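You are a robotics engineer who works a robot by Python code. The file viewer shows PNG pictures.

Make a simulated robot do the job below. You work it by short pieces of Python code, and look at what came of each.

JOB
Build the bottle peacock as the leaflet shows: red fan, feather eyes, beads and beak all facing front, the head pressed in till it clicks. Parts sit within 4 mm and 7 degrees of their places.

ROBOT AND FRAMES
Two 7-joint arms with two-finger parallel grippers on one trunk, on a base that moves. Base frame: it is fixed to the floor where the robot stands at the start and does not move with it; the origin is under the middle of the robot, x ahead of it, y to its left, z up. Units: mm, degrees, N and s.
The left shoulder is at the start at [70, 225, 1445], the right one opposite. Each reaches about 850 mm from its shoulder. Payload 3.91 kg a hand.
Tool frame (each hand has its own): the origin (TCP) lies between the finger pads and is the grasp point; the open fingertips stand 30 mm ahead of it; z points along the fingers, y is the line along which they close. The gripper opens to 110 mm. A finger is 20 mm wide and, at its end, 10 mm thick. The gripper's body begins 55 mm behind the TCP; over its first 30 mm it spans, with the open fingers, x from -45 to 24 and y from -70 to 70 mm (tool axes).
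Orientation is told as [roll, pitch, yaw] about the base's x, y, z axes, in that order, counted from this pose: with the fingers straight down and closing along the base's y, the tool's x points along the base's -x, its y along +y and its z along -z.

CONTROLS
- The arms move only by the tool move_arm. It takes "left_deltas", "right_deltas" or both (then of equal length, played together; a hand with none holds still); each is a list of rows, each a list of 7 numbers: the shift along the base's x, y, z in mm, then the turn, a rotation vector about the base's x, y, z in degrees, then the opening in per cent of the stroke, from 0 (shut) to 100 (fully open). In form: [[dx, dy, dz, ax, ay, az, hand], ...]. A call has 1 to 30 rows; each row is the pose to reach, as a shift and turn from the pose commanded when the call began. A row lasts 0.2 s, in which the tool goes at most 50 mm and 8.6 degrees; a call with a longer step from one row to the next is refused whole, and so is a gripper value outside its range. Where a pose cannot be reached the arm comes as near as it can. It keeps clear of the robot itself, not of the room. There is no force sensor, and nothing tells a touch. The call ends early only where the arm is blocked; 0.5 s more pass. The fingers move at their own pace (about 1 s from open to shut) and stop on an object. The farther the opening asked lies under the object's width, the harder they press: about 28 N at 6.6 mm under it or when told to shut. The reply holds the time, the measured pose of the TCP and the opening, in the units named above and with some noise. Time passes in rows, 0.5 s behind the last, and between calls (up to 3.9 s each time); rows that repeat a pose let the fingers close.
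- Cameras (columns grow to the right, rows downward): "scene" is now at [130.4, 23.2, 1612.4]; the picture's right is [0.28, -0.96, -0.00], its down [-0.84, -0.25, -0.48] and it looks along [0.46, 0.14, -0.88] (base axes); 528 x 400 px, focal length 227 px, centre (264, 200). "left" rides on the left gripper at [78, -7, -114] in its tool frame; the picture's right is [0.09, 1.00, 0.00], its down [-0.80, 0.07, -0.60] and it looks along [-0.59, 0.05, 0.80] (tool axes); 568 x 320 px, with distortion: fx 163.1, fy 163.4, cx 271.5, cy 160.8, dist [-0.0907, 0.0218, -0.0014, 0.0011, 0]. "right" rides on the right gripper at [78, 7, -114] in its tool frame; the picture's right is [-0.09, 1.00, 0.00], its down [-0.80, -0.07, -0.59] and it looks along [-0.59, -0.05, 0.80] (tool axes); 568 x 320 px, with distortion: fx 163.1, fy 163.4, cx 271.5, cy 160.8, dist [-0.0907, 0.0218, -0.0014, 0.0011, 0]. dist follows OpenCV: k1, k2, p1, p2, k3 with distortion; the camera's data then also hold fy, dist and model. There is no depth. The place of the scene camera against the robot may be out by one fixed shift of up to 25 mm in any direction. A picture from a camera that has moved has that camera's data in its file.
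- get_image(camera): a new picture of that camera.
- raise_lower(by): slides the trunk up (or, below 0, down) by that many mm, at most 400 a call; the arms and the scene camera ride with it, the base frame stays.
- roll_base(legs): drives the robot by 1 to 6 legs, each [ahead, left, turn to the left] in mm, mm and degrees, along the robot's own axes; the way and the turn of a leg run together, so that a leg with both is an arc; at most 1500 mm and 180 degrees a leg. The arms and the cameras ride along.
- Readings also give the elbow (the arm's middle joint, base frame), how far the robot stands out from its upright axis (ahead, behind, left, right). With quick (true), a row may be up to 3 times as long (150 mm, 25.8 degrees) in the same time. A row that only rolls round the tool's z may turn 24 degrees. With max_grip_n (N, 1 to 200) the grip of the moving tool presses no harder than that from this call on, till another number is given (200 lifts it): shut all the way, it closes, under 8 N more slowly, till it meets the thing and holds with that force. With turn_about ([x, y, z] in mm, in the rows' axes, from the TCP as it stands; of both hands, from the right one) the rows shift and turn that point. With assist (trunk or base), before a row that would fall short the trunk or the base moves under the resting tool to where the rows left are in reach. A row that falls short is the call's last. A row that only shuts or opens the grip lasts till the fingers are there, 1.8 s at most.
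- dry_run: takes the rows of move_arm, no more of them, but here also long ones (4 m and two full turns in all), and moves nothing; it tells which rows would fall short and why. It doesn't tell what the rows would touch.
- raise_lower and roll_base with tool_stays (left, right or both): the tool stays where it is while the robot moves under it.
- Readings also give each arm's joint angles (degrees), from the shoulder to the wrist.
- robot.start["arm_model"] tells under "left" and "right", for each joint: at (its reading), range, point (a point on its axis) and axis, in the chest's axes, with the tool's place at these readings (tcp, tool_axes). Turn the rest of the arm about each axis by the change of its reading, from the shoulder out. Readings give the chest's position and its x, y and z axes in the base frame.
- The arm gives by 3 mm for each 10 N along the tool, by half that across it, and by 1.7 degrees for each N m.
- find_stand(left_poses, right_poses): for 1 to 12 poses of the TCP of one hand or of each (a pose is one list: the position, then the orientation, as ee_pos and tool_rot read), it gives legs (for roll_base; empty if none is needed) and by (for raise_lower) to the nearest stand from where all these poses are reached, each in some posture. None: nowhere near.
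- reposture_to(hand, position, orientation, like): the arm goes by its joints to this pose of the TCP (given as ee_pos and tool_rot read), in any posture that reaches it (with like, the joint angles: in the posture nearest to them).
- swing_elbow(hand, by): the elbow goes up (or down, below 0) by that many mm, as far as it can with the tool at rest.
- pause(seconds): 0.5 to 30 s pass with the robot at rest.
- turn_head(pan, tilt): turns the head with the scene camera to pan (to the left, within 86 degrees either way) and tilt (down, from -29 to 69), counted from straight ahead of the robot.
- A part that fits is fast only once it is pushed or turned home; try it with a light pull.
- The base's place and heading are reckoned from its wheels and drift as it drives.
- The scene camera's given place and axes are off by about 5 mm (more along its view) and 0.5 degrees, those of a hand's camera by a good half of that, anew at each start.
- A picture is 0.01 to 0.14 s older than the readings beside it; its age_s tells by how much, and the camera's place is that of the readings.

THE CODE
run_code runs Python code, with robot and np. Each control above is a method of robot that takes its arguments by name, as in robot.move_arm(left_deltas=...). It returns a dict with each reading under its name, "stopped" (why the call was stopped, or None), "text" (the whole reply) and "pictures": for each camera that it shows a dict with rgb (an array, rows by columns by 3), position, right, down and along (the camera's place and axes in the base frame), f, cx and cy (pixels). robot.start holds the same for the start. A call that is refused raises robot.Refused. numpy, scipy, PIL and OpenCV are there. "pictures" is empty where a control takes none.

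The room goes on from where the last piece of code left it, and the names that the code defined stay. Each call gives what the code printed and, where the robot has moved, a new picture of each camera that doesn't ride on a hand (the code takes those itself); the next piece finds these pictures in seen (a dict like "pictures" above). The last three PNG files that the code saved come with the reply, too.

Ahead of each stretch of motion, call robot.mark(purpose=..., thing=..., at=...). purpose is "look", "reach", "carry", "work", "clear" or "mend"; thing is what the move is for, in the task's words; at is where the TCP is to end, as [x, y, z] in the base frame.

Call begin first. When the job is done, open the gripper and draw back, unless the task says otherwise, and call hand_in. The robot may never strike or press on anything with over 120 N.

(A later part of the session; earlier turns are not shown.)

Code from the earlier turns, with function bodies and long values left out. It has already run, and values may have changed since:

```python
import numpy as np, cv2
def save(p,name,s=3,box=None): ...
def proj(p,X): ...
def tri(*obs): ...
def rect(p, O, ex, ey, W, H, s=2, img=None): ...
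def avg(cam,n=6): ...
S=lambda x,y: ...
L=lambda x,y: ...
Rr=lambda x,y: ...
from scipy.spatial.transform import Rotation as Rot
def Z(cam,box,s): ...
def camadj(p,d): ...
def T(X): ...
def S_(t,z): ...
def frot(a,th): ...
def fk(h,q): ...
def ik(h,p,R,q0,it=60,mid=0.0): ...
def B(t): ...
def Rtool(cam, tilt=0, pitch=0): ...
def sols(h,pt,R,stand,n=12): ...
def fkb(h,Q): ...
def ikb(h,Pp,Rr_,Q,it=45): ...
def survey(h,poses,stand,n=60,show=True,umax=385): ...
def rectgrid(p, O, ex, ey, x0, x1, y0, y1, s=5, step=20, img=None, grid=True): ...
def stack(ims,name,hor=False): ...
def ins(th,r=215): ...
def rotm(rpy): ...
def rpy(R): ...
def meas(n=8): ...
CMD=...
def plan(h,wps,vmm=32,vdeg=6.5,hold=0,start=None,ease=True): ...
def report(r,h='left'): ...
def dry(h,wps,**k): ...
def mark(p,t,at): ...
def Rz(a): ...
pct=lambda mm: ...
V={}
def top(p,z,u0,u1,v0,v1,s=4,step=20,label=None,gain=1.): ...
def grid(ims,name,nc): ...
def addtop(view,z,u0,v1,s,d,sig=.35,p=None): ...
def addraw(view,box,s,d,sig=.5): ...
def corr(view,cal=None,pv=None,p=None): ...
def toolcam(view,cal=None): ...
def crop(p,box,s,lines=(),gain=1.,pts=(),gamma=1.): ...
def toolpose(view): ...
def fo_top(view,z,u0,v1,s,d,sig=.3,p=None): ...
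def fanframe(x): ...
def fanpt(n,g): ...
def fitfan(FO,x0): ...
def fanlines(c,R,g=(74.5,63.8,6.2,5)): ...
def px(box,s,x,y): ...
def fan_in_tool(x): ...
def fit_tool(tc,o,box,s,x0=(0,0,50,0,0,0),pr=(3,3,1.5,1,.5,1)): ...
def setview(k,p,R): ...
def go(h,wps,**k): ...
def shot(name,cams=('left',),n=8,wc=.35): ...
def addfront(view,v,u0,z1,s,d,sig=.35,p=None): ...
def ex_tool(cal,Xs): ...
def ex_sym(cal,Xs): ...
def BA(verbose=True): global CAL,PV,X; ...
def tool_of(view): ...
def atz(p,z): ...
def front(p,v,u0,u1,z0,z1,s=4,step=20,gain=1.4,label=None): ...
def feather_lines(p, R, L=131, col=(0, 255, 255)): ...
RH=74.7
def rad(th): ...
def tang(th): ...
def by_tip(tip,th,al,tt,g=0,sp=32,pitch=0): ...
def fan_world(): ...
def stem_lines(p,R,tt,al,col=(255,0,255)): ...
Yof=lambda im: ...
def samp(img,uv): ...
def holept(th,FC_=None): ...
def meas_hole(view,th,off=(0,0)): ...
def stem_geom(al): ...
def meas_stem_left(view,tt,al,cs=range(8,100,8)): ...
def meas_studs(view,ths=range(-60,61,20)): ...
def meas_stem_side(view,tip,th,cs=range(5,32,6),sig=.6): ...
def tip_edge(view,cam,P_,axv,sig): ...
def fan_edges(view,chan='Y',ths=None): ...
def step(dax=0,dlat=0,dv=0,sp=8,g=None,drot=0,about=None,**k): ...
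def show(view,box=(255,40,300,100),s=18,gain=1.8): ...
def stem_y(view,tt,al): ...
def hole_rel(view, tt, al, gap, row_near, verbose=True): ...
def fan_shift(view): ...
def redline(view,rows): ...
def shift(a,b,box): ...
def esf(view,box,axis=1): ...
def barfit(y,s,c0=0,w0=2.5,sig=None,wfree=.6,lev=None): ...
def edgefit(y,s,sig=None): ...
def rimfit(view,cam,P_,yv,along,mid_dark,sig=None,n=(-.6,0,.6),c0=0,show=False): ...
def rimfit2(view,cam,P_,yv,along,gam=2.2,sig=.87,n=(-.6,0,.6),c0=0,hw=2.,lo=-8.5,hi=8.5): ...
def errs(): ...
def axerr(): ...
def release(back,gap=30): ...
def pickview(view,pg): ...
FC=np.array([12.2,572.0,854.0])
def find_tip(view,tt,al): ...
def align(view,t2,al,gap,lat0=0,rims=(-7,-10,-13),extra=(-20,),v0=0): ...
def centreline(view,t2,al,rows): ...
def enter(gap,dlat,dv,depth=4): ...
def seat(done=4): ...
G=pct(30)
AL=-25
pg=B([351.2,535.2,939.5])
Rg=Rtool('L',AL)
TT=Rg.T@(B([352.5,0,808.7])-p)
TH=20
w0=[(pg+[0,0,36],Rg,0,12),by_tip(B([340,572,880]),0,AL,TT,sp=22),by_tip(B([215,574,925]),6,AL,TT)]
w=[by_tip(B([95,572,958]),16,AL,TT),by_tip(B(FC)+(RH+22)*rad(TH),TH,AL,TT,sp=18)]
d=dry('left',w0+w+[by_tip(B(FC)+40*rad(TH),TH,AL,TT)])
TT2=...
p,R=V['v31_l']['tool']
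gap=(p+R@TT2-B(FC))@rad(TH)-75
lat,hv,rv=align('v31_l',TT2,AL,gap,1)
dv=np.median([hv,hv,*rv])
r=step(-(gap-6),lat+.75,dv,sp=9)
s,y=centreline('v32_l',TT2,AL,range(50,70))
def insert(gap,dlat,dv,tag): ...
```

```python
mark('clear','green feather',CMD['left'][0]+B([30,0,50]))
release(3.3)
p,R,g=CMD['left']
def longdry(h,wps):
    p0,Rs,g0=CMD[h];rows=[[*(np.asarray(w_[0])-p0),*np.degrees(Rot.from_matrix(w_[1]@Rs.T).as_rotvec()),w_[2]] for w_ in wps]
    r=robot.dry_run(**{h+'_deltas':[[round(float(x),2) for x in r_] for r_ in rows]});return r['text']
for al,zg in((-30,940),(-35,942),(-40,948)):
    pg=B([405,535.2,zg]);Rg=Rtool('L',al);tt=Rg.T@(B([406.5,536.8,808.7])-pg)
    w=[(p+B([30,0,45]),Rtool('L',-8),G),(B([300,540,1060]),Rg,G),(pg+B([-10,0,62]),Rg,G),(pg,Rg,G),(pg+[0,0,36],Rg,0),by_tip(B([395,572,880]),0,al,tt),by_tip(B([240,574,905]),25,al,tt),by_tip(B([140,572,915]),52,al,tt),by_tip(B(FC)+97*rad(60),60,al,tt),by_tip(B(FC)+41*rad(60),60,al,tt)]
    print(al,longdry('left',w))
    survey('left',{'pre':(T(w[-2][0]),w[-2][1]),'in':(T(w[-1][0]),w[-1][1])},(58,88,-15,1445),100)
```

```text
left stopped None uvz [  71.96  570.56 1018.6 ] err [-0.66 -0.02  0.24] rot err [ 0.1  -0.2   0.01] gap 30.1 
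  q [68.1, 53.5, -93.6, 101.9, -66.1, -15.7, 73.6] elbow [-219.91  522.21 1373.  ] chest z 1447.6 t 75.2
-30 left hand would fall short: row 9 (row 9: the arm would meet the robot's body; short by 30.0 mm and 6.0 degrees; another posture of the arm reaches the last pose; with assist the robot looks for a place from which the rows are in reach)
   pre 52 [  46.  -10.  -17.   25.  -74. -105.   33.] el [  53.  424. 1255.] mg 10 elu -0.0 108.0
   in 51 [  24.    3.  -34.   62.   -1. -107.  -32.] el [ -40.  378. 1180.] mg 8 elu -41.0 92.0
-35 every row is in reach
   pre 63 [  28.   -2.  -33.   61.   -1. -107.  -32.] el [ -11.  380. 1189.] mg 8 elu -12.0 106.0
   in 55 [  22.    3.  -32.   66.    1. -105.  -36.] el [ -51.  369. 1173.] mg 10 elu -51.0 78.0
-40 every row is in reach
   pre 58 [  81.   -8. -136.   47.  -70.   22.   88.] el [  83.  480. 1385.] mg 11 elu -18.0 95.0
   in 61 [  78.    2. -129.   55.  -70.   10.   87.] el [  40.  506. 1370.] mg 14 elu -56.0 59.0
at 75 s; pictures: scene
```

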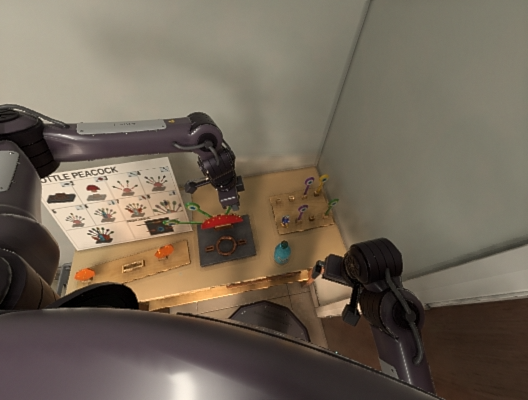

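```python
AL=-40;pg=B([402,535.2,948]);Rg=Rtool('L',AL);p,R,g=CMD['left']
w=[(p+B([35,0,45]),Rtool('L',-8),G,24),(B([300,540,1060]),Rtool('L',-35),G),(pg+B([-5,0,58]),Rg,G),(pg,Rg,pct(26),20)]
d=dry('left',w)
if d['text'].startswith('every'):
    mark('reach','green feather',pg)
    r=go('left',w);shot('v34',('left','scene'));pickview('v34_l',B([406.5,536.5,939.5]))
    save(V['v34_s'],'b.png',8,(250,140,370,260))
```

```text
16 rows: every row is in reach
left stopped None uvz [403.3  535.07 947.6 ] err [ 1.3  -0.13 -0.4 ] rot err [-0.23 -0.1   0.01] gap 25.9 
  q [55.4, 11.3, -92.5, 57.9, -25.1, -6.0, 60.9] elbow [ -21.65  490.14 1278.1 ] chest z 1445.4 t 79.0
  cam-derived err [ 1.08  0.13 -0.18] [-0.21 -0.1   0.11]
at 79 s; pictures: scene, a.png, b.png
```

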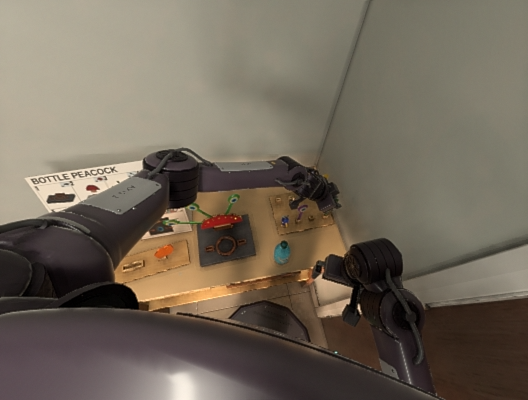

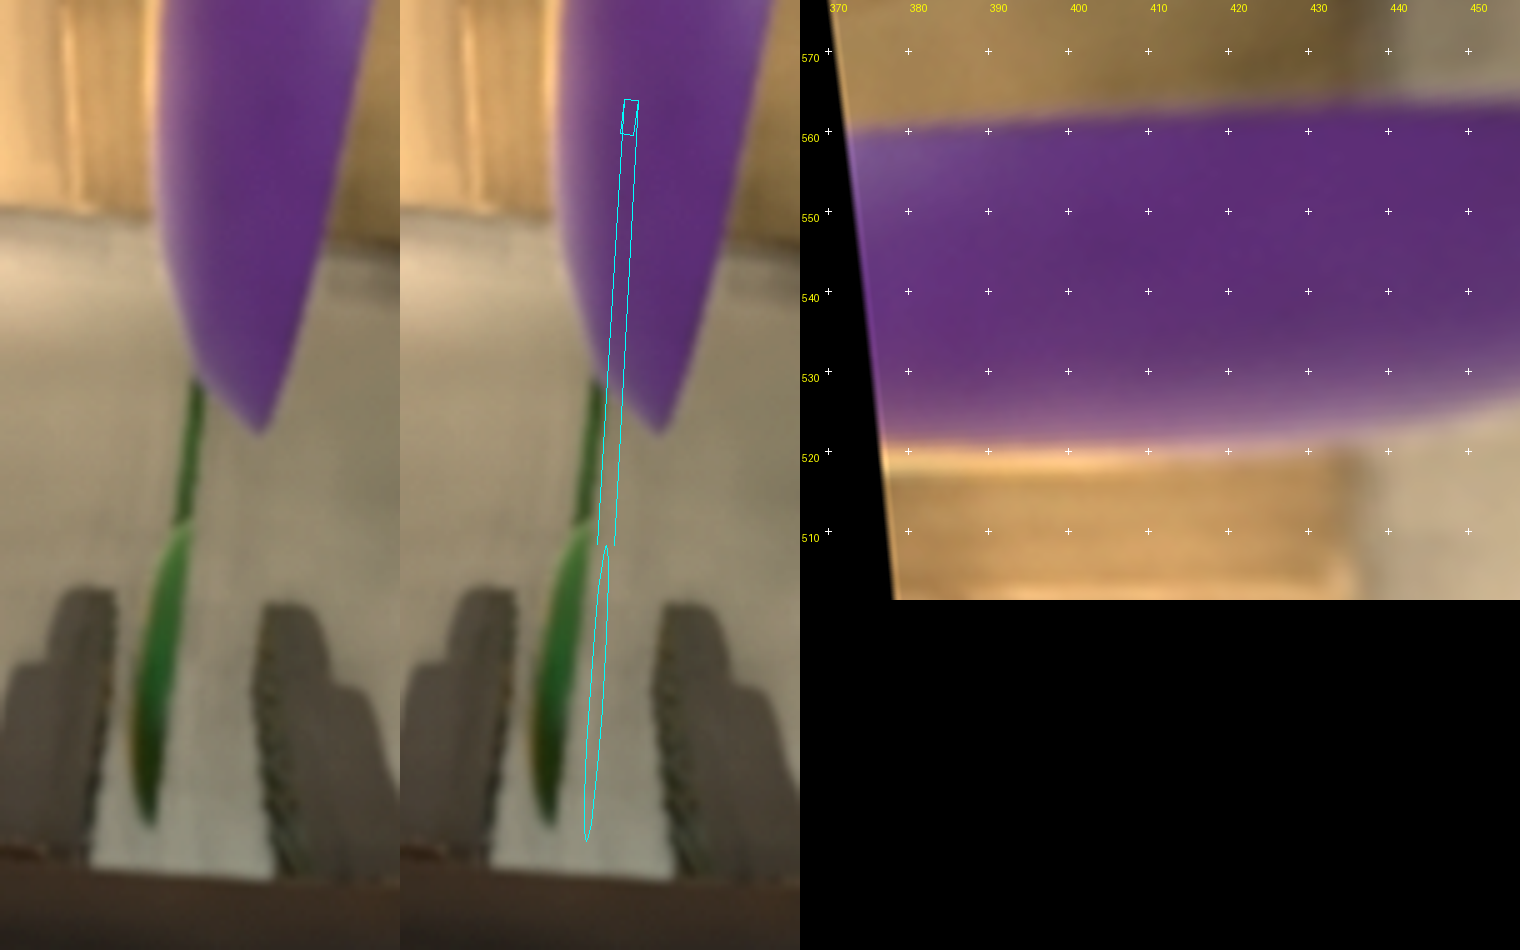

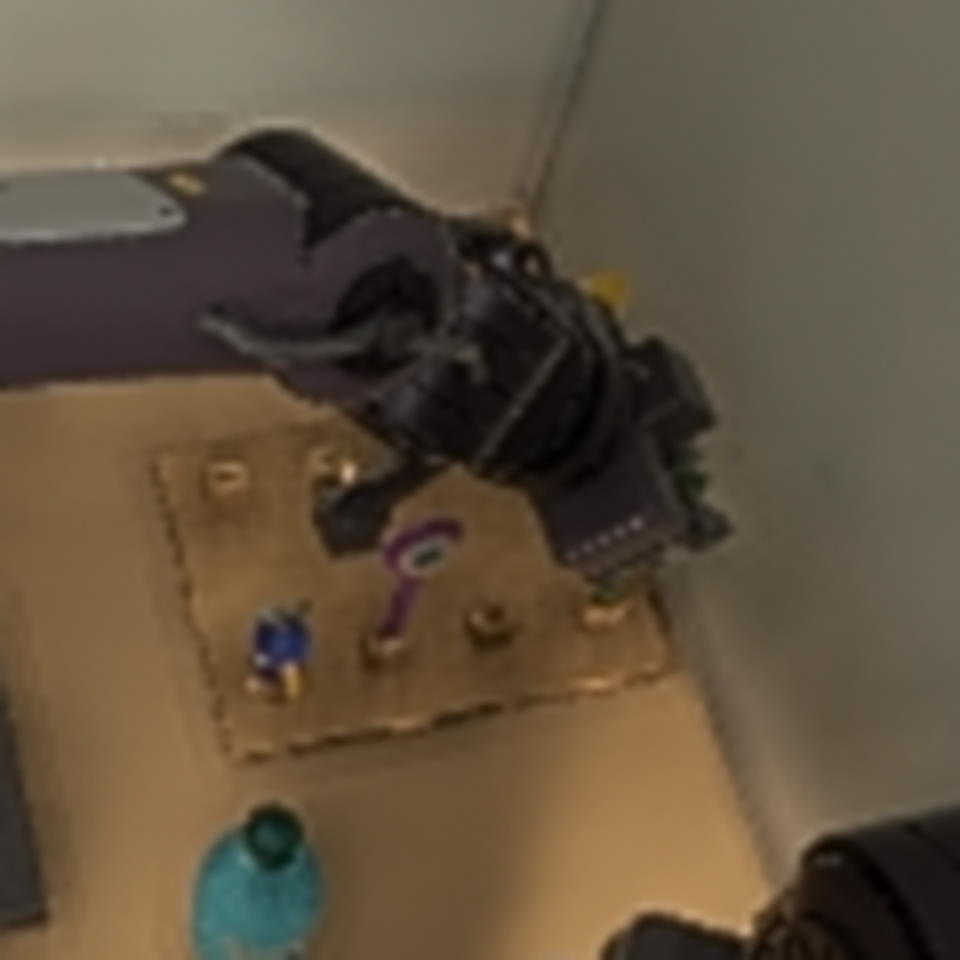

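```python
r=go('left',[(pg,Rg,0)]);shot('v35')
p,R=V['v35_l']['tool'];TT=Rg.T@(B([405.8,0,808.7])-p);TT[1]=1.8;print(TT)
TH=60;FC=np.array([12.4,572.3,854.0])
w0=[(pg+[0,0,38],Rg,0,12),by_tip(B([390,572,882]),2,AL,TT,sp=22),by_tip(B([235,573,905]),26,AL,TT)]
w=[by_tip(B([135,572,915]),53,AL,TT),by_tip(B(FC)+(RH+20)*rad(TH),TH,AL,TT,sp=18)]
for x in w0+w: print(T(x[0]))
mark('carry','green feather',by_tip(B(FC)+45*rad(TH),TH,AL,TT)[0])
d=dry('left',w0+w+[by_tip(B(FC)+40*rad(TH),TH,AL,TT)])
if d['text'].startswith('every') and r['left_finger_gap']>4:
    r=go('left',w0);shot('v36',('left',),n=12)
    r=go('left',w);shot('v37',('left','right'),n=12)
    p,R=V['v37_l']['tool'];L_=fan_world()+stem_lines(p,R,TT,AL)
    stack([crop(corr('v36_l'),(252,0,307,110),9,[],1.8),crop(corr('v37_l'),(252,0,307,110),9,[],1.8),crop(corr('v37_l'),(252,0,307,110),9,L_,1.8)],'a.png',True)
    front(corr('v37_r'),572,0,190,840,990,7,10,gain=1.3).save('b.png')
    TT2=find_tip('v36_l',TT,AL)
```

```text
left stopped None uvz [403.71 535.48 949.1 ] err [1.71 0.28 1.1 ] rot err [-0.31 -0.1  -0.06] gap 5.9 
  q [55.5, 11.3, -92.5, 58.0, -25.2, -6.0, 60.9] elbow [ -21.65  490.14 1278.1 ] chest z 1445.4 t 80.5
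  cam-derived err [1.51 1.14 1.85] [-0.17 -0.15  0.04]
[ 87.99   1.8  109.09]
[402.  535.2 986. ]
[ 392.18  570.2  1022.14]
[ 293.99  571.2  1032.14]
[ 245.28  570.2  1001.5 ]
[214.41 570.5  973.77]
19 rows: every row is in reach
left stopped None uvz [ 293.16  571.5  1031.8 ] err [-0.83  0.3  -0.34] rot err [ 0.  -0.2 -0. ] gap 5.9 
  q [70.9, 20.5, -90.3, 73.6, -63.6, -12.5, 77.2] elbow [ -49.34  535.45 1351.  ] chest z 1444.2 t 83.1
  cam-derived err [-0.59 -0.1   0.82] [ 0.16 -0.22  0.  ]
left stopped None uvz [216.95 569.81 973.5 ] err [ 2.54 -0.69 -0.27] rot err [ 0.  -0.1  0.1] gap 5.9 
  q [75.2, -4.1, -118.5, 42.7, -80.0, 5.6, 79.7] elbow [  66.41  484.42 1361.1 ] chest z 1445.2 t 85.3
  cam-derived err [ 1.73  0.65 -0.28] [ 0.12 -0.12  0.08]
stem y 2.4703789790141655 slope [-0.    0.93] [0.91 0.78 0.67 0.72 0.67 0.5  0.65 0.65 0.91 0.2 ]
tip profile [85. 84. 84. 84. 84. 83. 82. 80. 77. 73. 69. 66. 64. 62. 62. 62. 62. 61. 61. 61. 61.]
tip px [281.76  27.85] levels [83.77 61.87] tt [ 88.4    2.47 108.74] lat change -0.5370602606075426
at 85 s; pictures: scene, a.png, b.png
```

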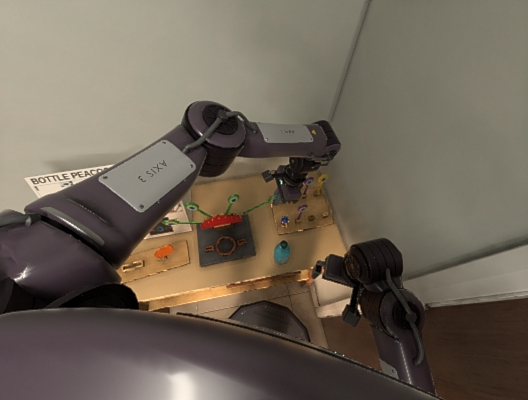

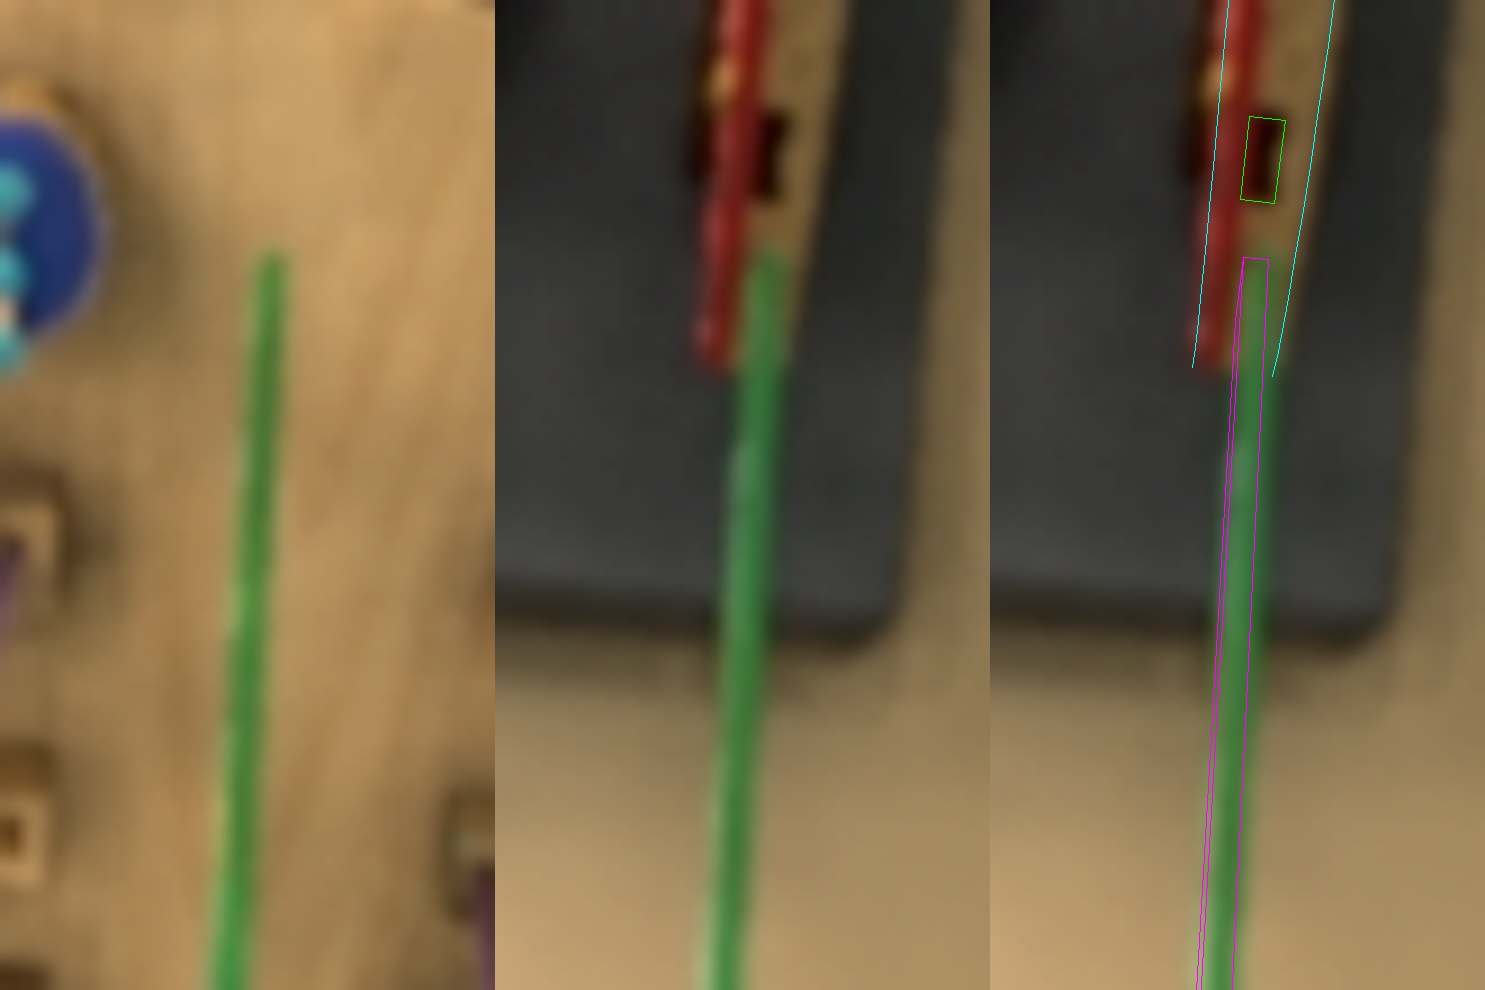

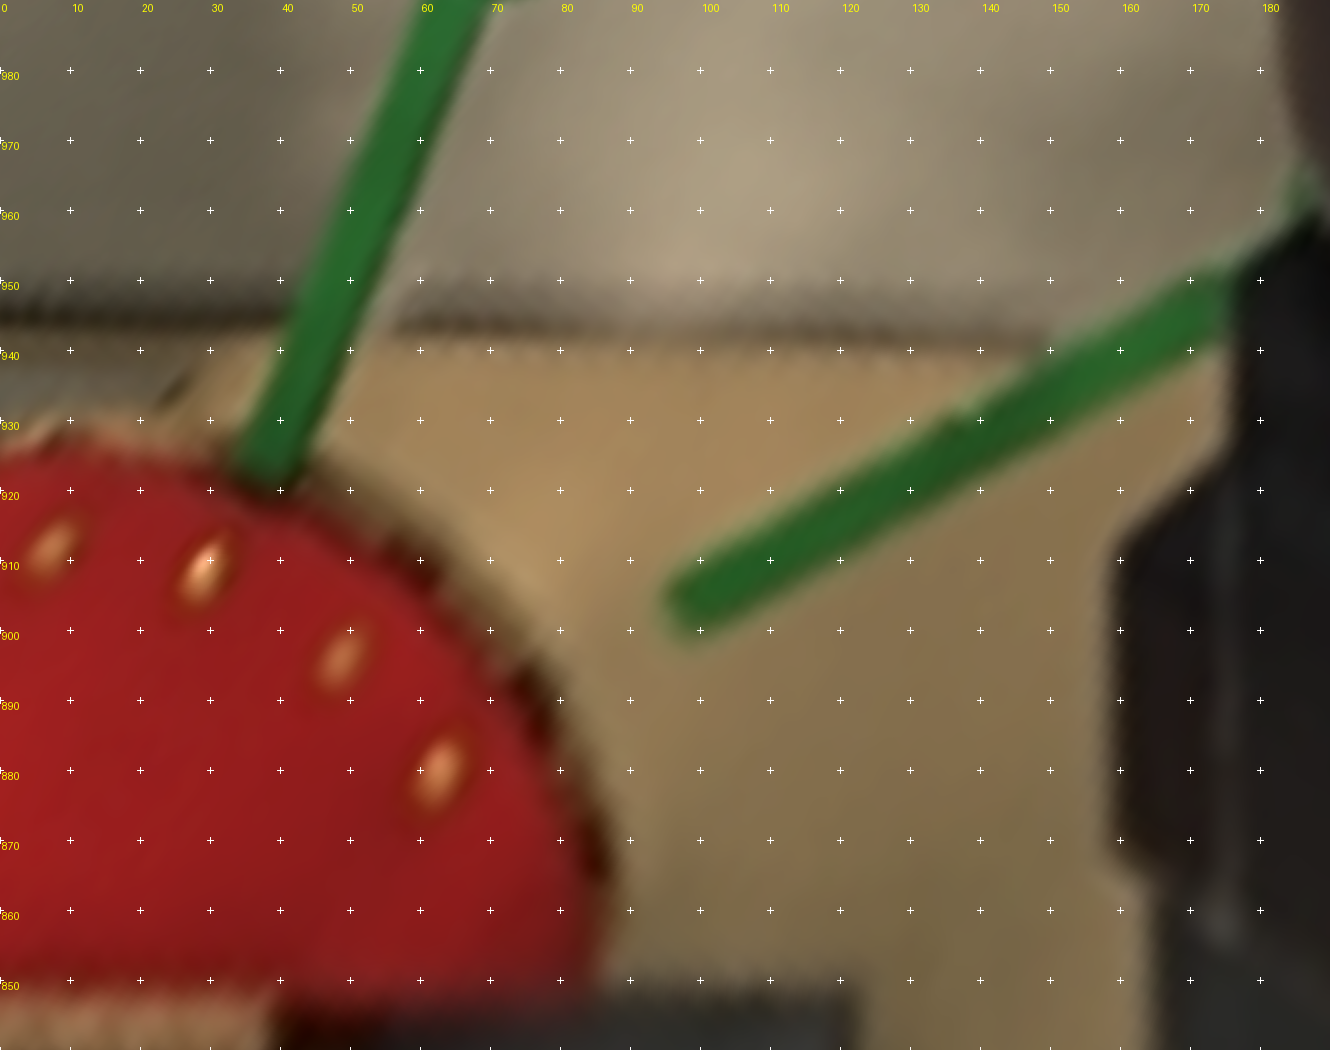

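```python
m=meas_stem_left('v36_l',TT2,AL,range(5,60,5));print(m[:,-1]+TT2[1])
TT2[1]=2.5;p,R=V['v37_l']['tool'];gap=(p+R@TT2-B(FC))@rad(TH)-75;print('gap',gap)
lat,hv,rv=align('v37_l',TT2,AL,gap,0,rims=(-7,-10,-13),extra=())
dv=np.median([hv,hv,*rv]);print('corr',lat+.75,dv)
if abs(lat)<3 and abs(dv)<2:
    r=step(-(gap-6),lat+.75,dv,sp=9);shot('v38',('left','right'),n=12)
    stack([show('v37_l',(260,0,305,60)),show('v38_l',(260,0,305,60))],'a.png',True)
    s,y=centreline('v38_l',TT2,AL,range(15,35));print(s.astype(int),'\n',y.round().astype(int))
    res=align('v38_l',TT2,AL,6,-.7)
    front(corr('v38_r'),572,40,140,860,940,10,10,gain=1.6).save('b.png')
```

```text
[2.72 2.85 2.75 2.69 2.65 2.53 2.49 2.43 2.54 2.48 2.51]
gap 20.940394929376225
near edge [282.86  11.81] [53.88  7.99] lat -1.2172048040145673
 hole v [-0.2   3.2  14.79 32.22 -8.45 52.85 18.38]
  rim -7 [ 0.4   6.3  40.88 34.45 53.5  51.94 15.04]
  rim -10 [ 0.35  5.36 35.06 31.55 52.08 53.47 15.93]
  rim -13 [ 0.05  5.33 33.49 33.74 50.73 54.12 18.26]
corr -0.4672048040145673 0.04999999999999094
left stopped None uvz [201.62 569.54 967.5 ] err [ 0.39 -1.01  0.8 ] rot err [ 0.  -0.2  0.1] gap 5.9 
  q [76.3, -1.4, -120.9, 48.0, -77.6, 6.5, 82.3] elbow [  53.52  495.08 1360.3 ] chest z 1444.7 t 86.1
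  cam-derived err [ 0.61  0.3  -1.05] [ 0.07 -0.06  0.05]
[15 16 17 18 19 20 21 22 23 24 25 26 27 28 29 30 31 32 33 34] 
 [48 48 48 48 49 48 49 43 29 15  9 13 25 36 42 43 44 45 48 51]
near edge [282.15  23.03] [51.01  9.61] lat 0.5601035478125751
 hole v [-0.3   4.37 20.91 28.32 -7.5  42.09 18.39]
  rim -7 [ 0.1   3.05 46.74 30.21 49.93 52.51 16.78]
  rim -10 [-0.1   3.08 31.83 31.39 50.   53.2  17.88]
  rim -13 [-0.25  3.72 26.36 32.69 52.41 54.84 18.91]
  rim -20 [-0.15  2.91 40.99 29.25  7.19 52.72 19.99]
at 86 s; pictures: scene, a.png, b.png
```

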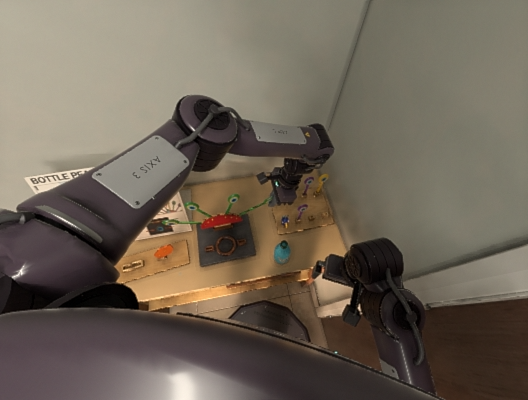

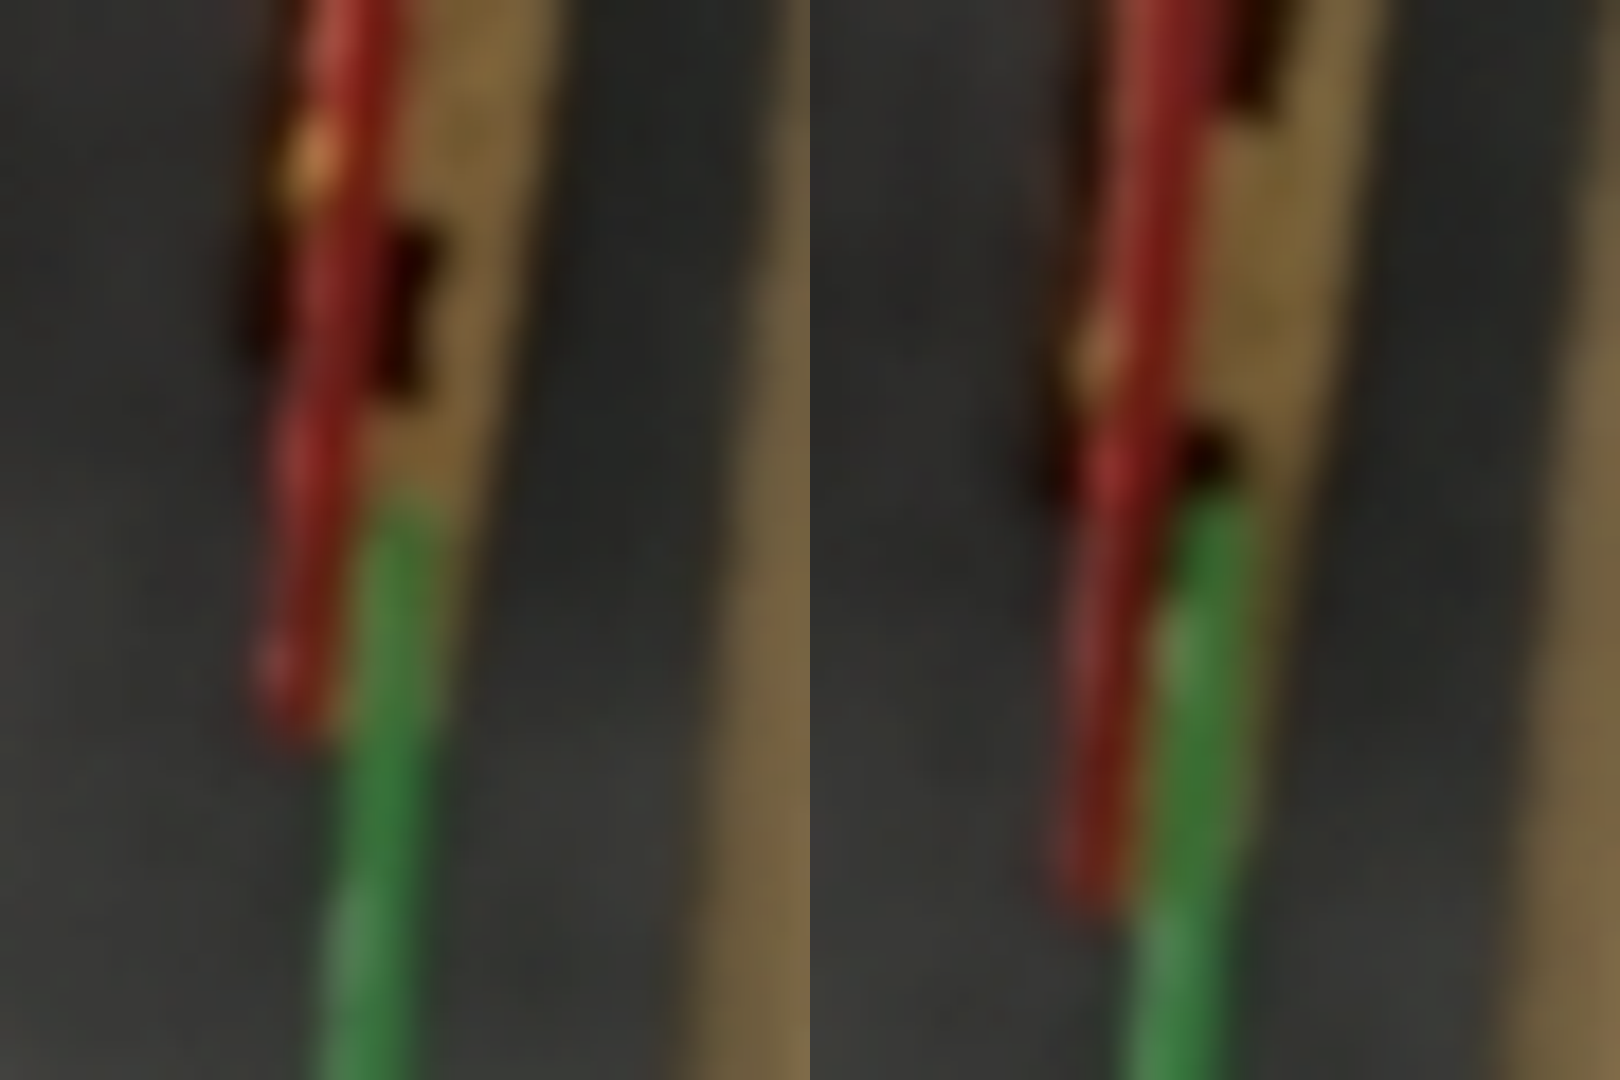

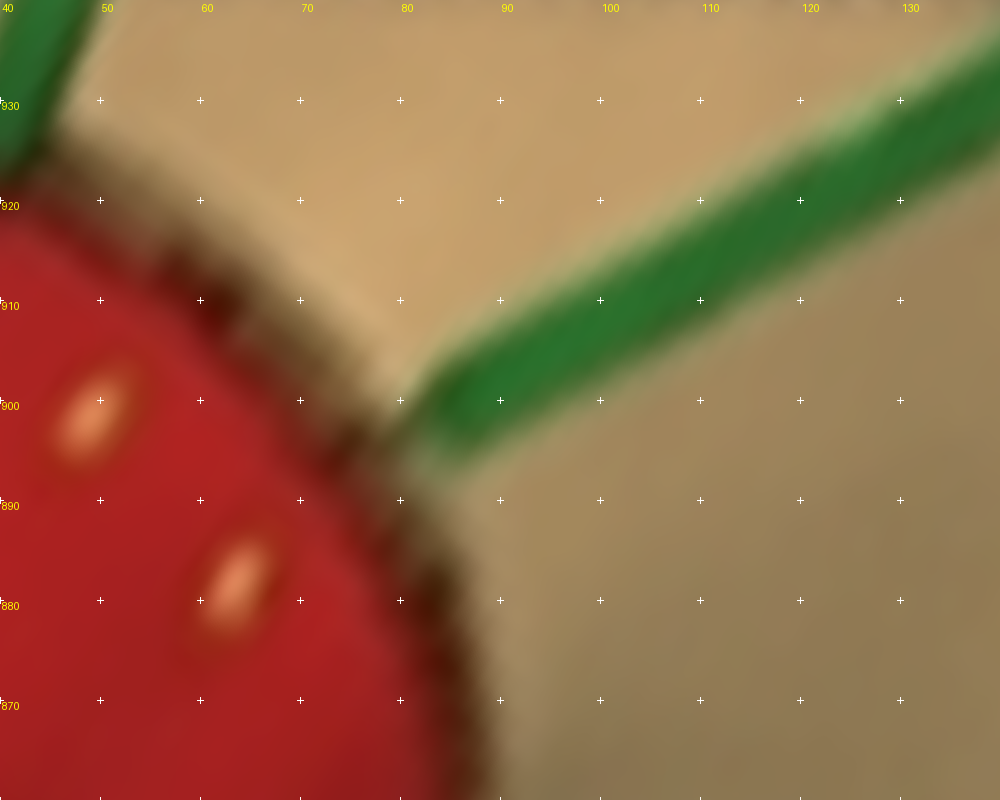

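```python
ok=insert(4.7,0.1,-.3,'v39')
stack([show('v38_l',(260,0,305,60)),show('v39_l',(260,0,305,60))],'a.png',True)
```

```text
left stopped None uvz [194.47 569.79 960.9 ] err [ 2.02 -0.46 -0.61] rot err [ 0.  -0.2  0.1] gap 5.9 
  q [76.6, -0.2, -122.6, 50.5, -76.0, 7.0, 83.8] elbow [  47.75  498.79 1364.1 ] chest z 1445.2 t 87.5
  axial err 1.7 lateral 1.2 v -0.5
left stopped None uvz [171.16 570.59 948.1 ] err [2.96 0.34 0.59] rot err [ 0.  -0.2  0.1] gap 5.9 
  q [75.8, 4.1, -122.5, 55.0, -74.0, 4.5, 84.4] elbow [  30.86  509.95 1357.7 ] chest z 1444.9 t 89.3
  axial err 2.4 lateral 1.0 v 0.5
  cam-derived err [ 1.76  0.92 -0.11] [ 0.06 -0.15  0.07]
tip radius 44.10103245035624
at 89 s; pictures: scene, a.png
```

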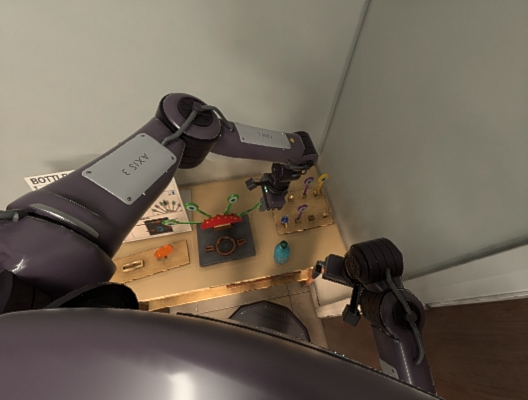

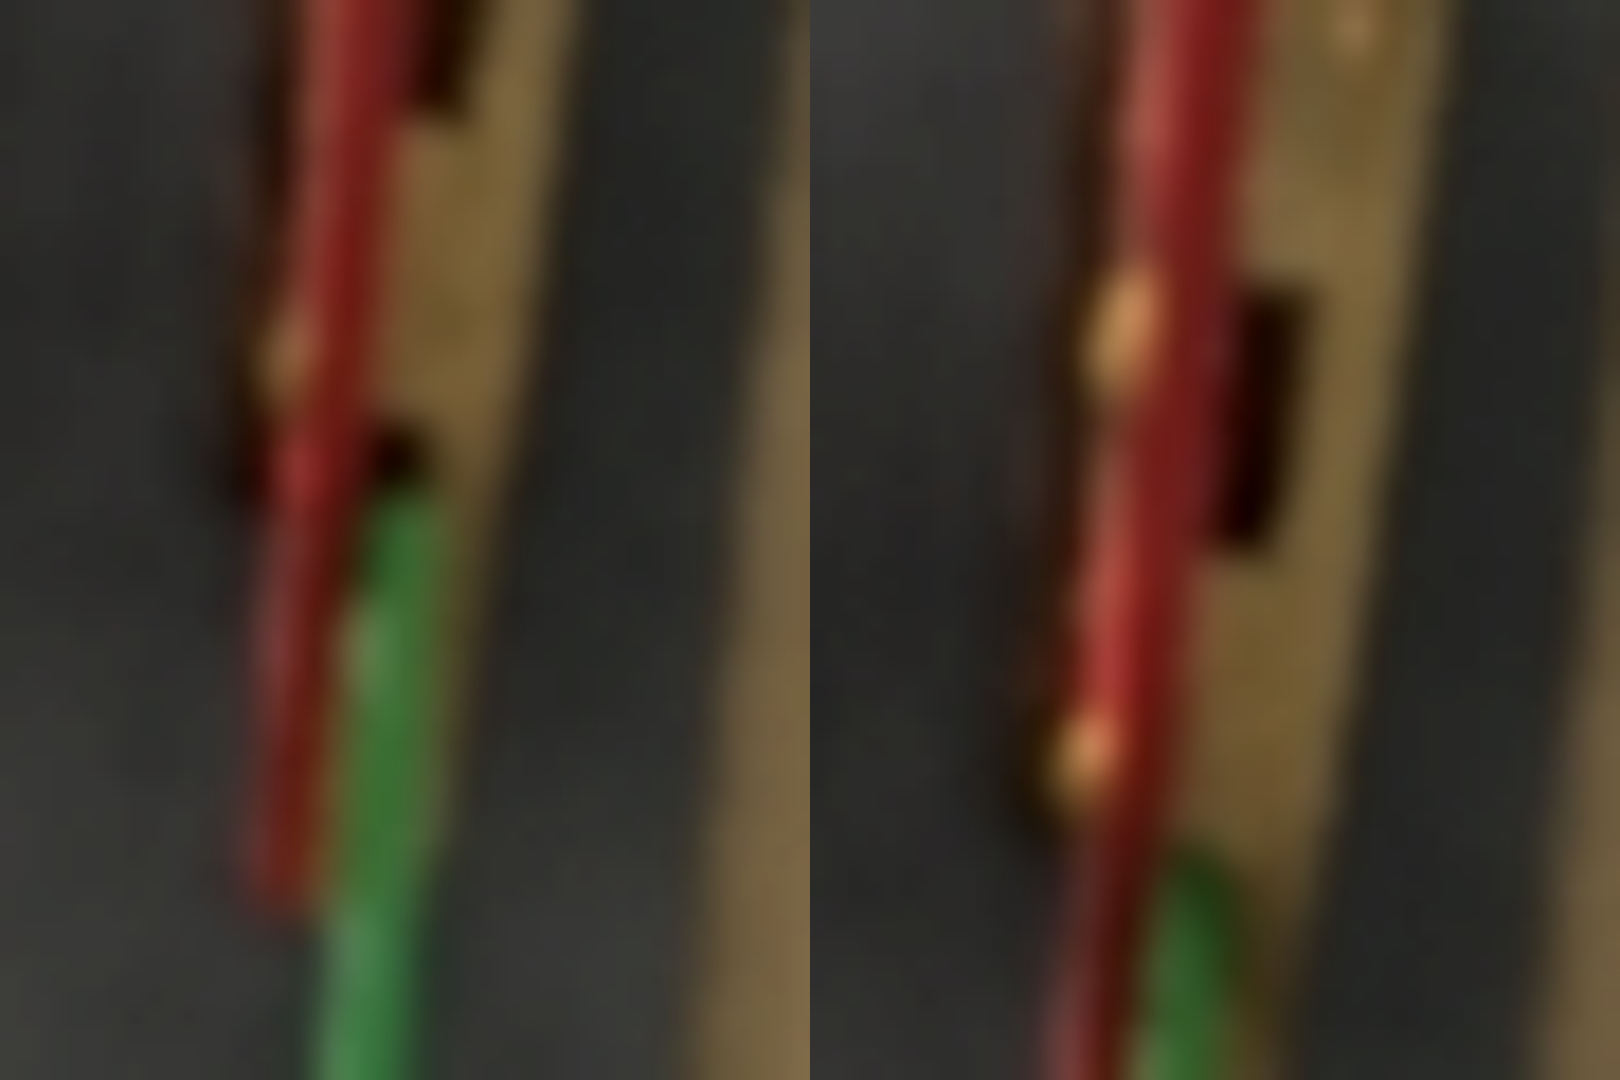

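```python
def depth_in(view,t2,al):
    tc=toolcam(view);ax,wd,y_=stem_geom(al);im=V[view]['rgb'].astype(float);Gn=im[...,1]-im[...,0]
    cs=np.arange(18,42,.25);y=samp(Gn,proj(tc,t2-4*wd+cs[:,None]*ax));e=edgefit(y,cs,2.5);return e
print(depth_in('v20_l',np.array([44.42,1.6,124.22]),-20),depth_in('v27_l',np.array([54.6,1.75,116.9]),-25),depth_in('v33_l',np.array([55.82,1.8,118.68]),-25),depth_in('v39_l',TT2,AL))
r=step(-2.2,0,0,sp=3,ease=False);axerr();shot('v40',('left',),wc=0);print(depth_in('v40_l',TT2,AL))
```

```text
[ 28.38 -25.69   1.99] [ 26.78 -26.82  10.85] [ 27.38 -19.76  18.61] [ 27.93 -16.18  21.29]
left stopped None uvz [169.92 569.36 947.8 ] err [ 3.63 -0.89  1.39] rot err [ 0.09 -0.4  -0.03] gap 5.9 
  q [75.9, 4.4, -122.4, 55.7, -73.9, 4.1, 84.7] elbow [  27.88  508.74 1362.8 ] chest z 1444.9 t 89.8
  axial err 4.1 lateral 0.5 v -0.5
  cam-derived err [4.29 0.27 2.09] [ 0.11 -0.31 -0.06]
[ 28.14 -15.88  22.84]
at 90 s; pictures: scene
```

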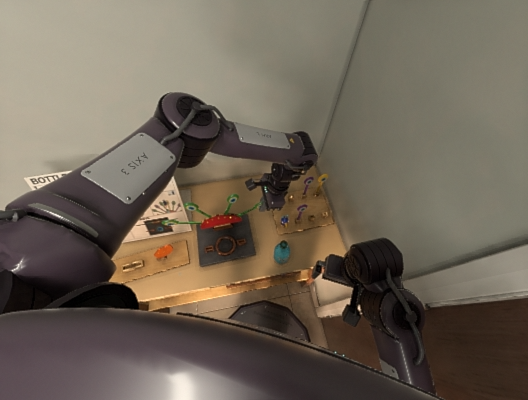

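```python
mark('clear','green feather',CMD['left'][0]+B([25,0,55]))
release(3)
p,R,g=CMD['left'];AL=-20;pg=B([297,535.3,939.5]);Rg=Rtool('L',AL)
w=[(p+B([18,0,52]),Rtool('L',15),G,22),(B([255,545,1020]),Rtool('L',-12),G),(pg+B([-10,0,58]),Rg,G),(pg,Rg,pct(26),20)]
d=dry('left',w)
if d['text'].startswith('every'):
    mark('reach','purple feather',pg)
    r=go('left',w);shot('v41',('left','scene','right'));pickview('v41_l',B([298.5,536.8,939.5]))
    front(corr('v41_r'),572,-130,200,830,1080,4,20,gain=1.3).save('b.png')
```

```text
left stopped None uvz [169.97 571.2  947.9 ] err [ 1.08  0.95 -0.01] rot err [ 0.  -0.3  0. ] gap 29.6 
  q [75.9, 4.2, -122.4, 55.3, -74.0, 4.3, 84.5] elbow [  27.88  508.74 1362.8 ] chest z 1445.5 t 90.6
12 rows: every row is in reach
left stopped None uvz [297.61 535.43 939.4 ] err [ 0.61  0.13 -0.1 ] rot err [-0.28  0.   -0.1 ] gap 25.7 
  q [71.4, 16.8, -113.9, 72.5, -36.8, -6.7, 83.2] elbow [ -31.74  526.29 1347.6 ] chest z 1447.1 t 93.4
  cam-derived err [ 1.56 -0.13 -0.08] [-0.15  0.01  0.09]
at 93 s; pictures: scene, a.png, b.png
```

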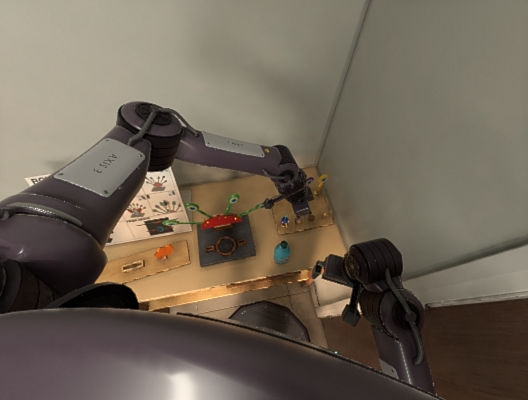

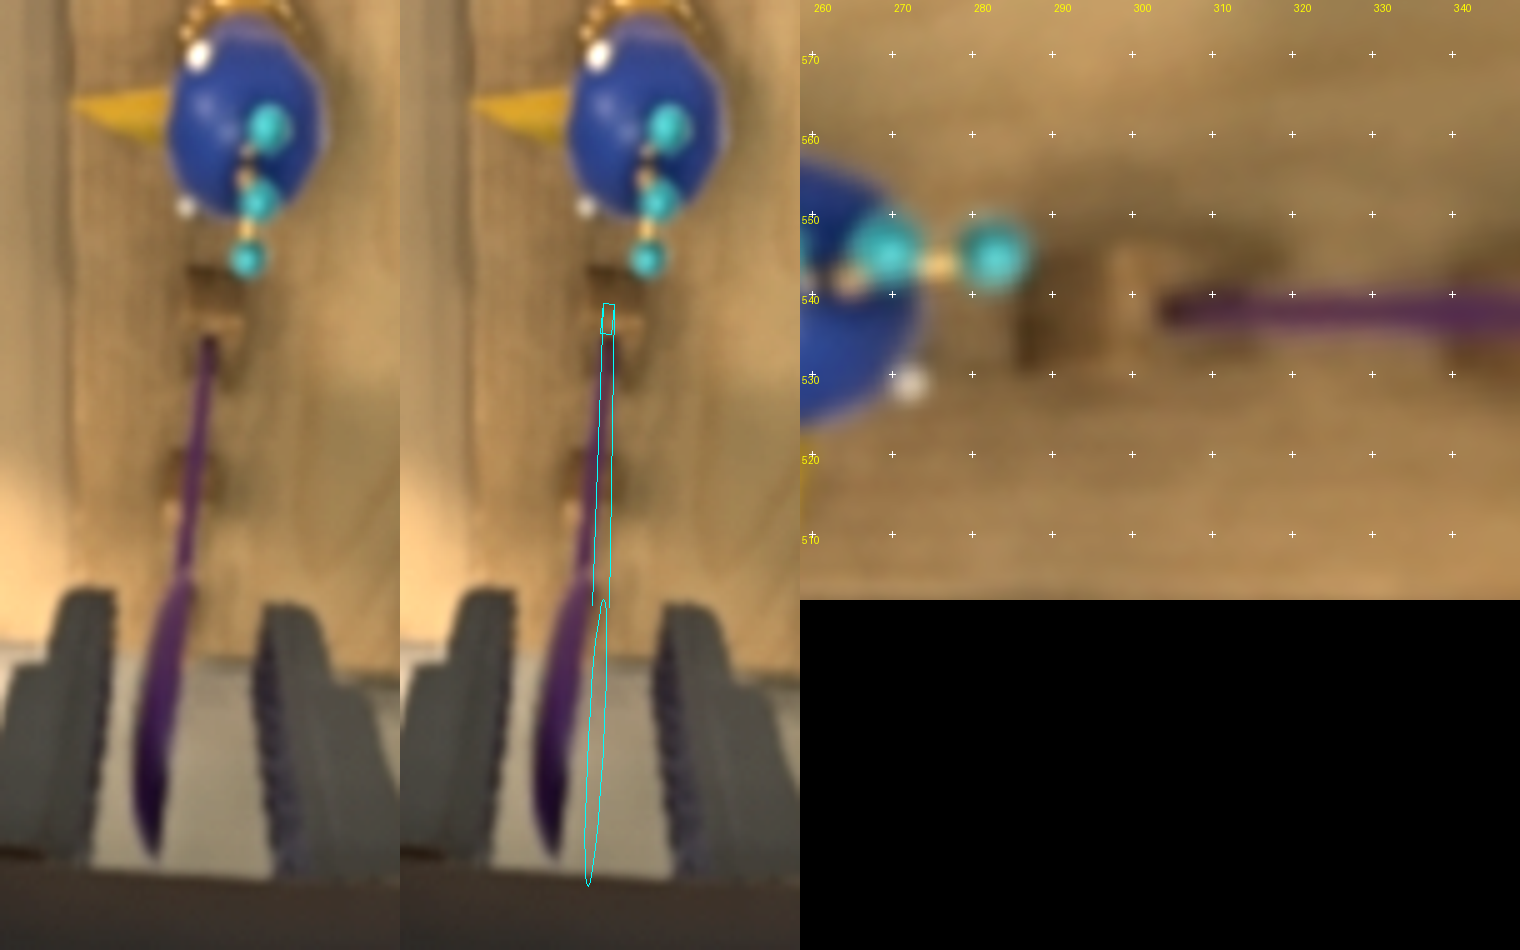

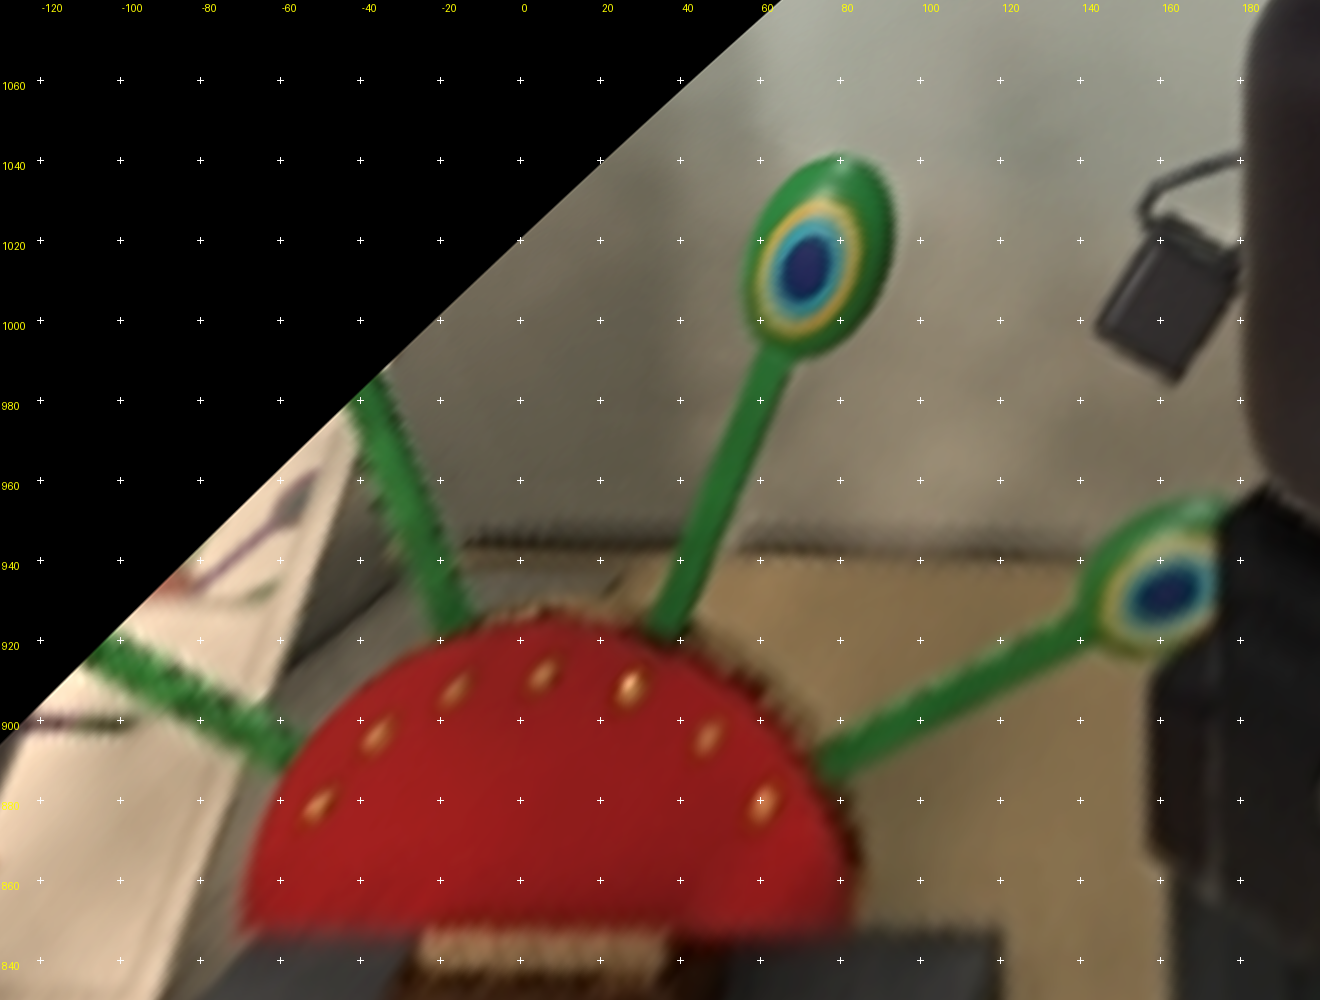

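```python
r=go('left',[(pg,Rg,0)]);shot('v42')
p,R=V['v42_l']['tool'];TT=Rg.T@(B([297.3,0,808.7])-p);TT[1]=1.8;print(TT)
TH=-40;FC=np.array([12.2,572.3,854.0]);PH=6
w0=[(pg+[0,0,38],Rg,0,12),by_tip(B([288,525,915]),-1,AL,TT,sp=26),by_tip(B([175,522,945]),-10,AL,TT,pitch=1)]
w=[by_tip(B([40,525,950]),-26,AL,TT,pitch=3),by_tip(B([-46,545,940]),-38,AL,TT,pitch=PH),by_tip(B(FC)+(RH+21)*rad(TH),TH,AL,TT,sp=14,pitch=PH)]
for x in w0+w: print(T(x[0]))
mark('carry','purple feather',by_tip(B(FC)+45*rad(TH),TH,AL,TT)[0])
d=dry('left',w0+w+[by_tip(B(FC)+70*rad(TH),TH,AL,TT,pitch=PH),by_tip(B(FC)+40*rad(TH),TH,AL,TT)])
if d['text'].startswith('every') and r['left_finger_gap']>4:
    r=go('left',w0);shot('v43',('left',),n=12)
    r=go('left',w);shot('v44',('left','right'),n=12)
    p,R=V['v44_l']['tool'];L_=fan_world()+stem_lines(p,R,TT,AL)
    stack([crop(corr('v43_l'),(252,20,307,130),9,[],1.8),crop(corr('v44_l'),(252,20,307,130),9,[],1.8),crop(corr('v44_l'),(252,20,307,130),9,L_,1.8)],'a.png',True)
    front(corr('v44_r'),572,-110,40,860,990,8,10,gain=1.3).save('b.png')
    TT2=find_tip('v43_l',TT,AL)
```

```text
left stopped None uvz [297.36 535.29 940.8 ] err [ 0.36 -0.01  1.3 ] rot err [-0.19  0.1   0.13] gap 6.3 
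  q [71.4, 16.9, -113.9, 72.5, -36.8, -6.7, 83.2] elbow [ -35.35  530.8  1345.1 ] chest z 1447.1 t 94.1
  cam-derived err [ 1.04 -0.04  0.18] [-0.17  0.03  0.09]
[ 45.     1.8  123.54]
[297.  535.3 977.5]
[ 285.74  523.2  1046.46]
[ 152.22  517.91 1074.44]
[ -17.48  516.32 1067.94]
[-126.36  529.47 1042.91]
[-133.21  556.77 1027.36]
25 rows: every row is in reach
left stopped None uvz [ 151.48  519.76 1073.6 ] err [-0.73  1.85 -0.84] rot err [-0.12  0.3   0.23] gap 6.2 
  q [82.3, 59.4, -111.7, 118.5, -35.7, -13.1, 77.5] elbow [-243.51  521.43 1416.9 ] chest z 1447.0 t 97.1
  cam-derived err [0.86 1.04 0.25] [-0.15  0.4   0.33]
left stopped None uvz [-133.89  555.97 1027.  ] err [-0.68 -0.8  -0.36] rot err [-0.11 -0.36 -0.07] gap 6.2 
  q [66.3, 94.4, -132.1, 96.4, 17.7, 43.3, 44.8] elbow [-373.95  387.16 1437.2 ] chest z 1446.4 t 100.5
  cam-derived err [0.   0.24 0.08] [-0.07 -0.33  0.06]
stem y 1.8158968210043913 slope [-0.   0.3] [ 0.56 -0.    0.03 -0.02 -0.02  0.16  0.23  0.2   0.01 -0.13]
tip profile [47. 52. 58. 66. 73. 78. 77. 71. 62. 52. 45. 40. 38. 38. 38. 38. 38. 38. 38. 38. 38.]
tip px [276.54  68.6 ] levels [80.74 37.18] tt [ 46.03   1.82 123.16] lat change -1.0977291383874799
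at 101 s; pictures: scene, a.png, b.png
```

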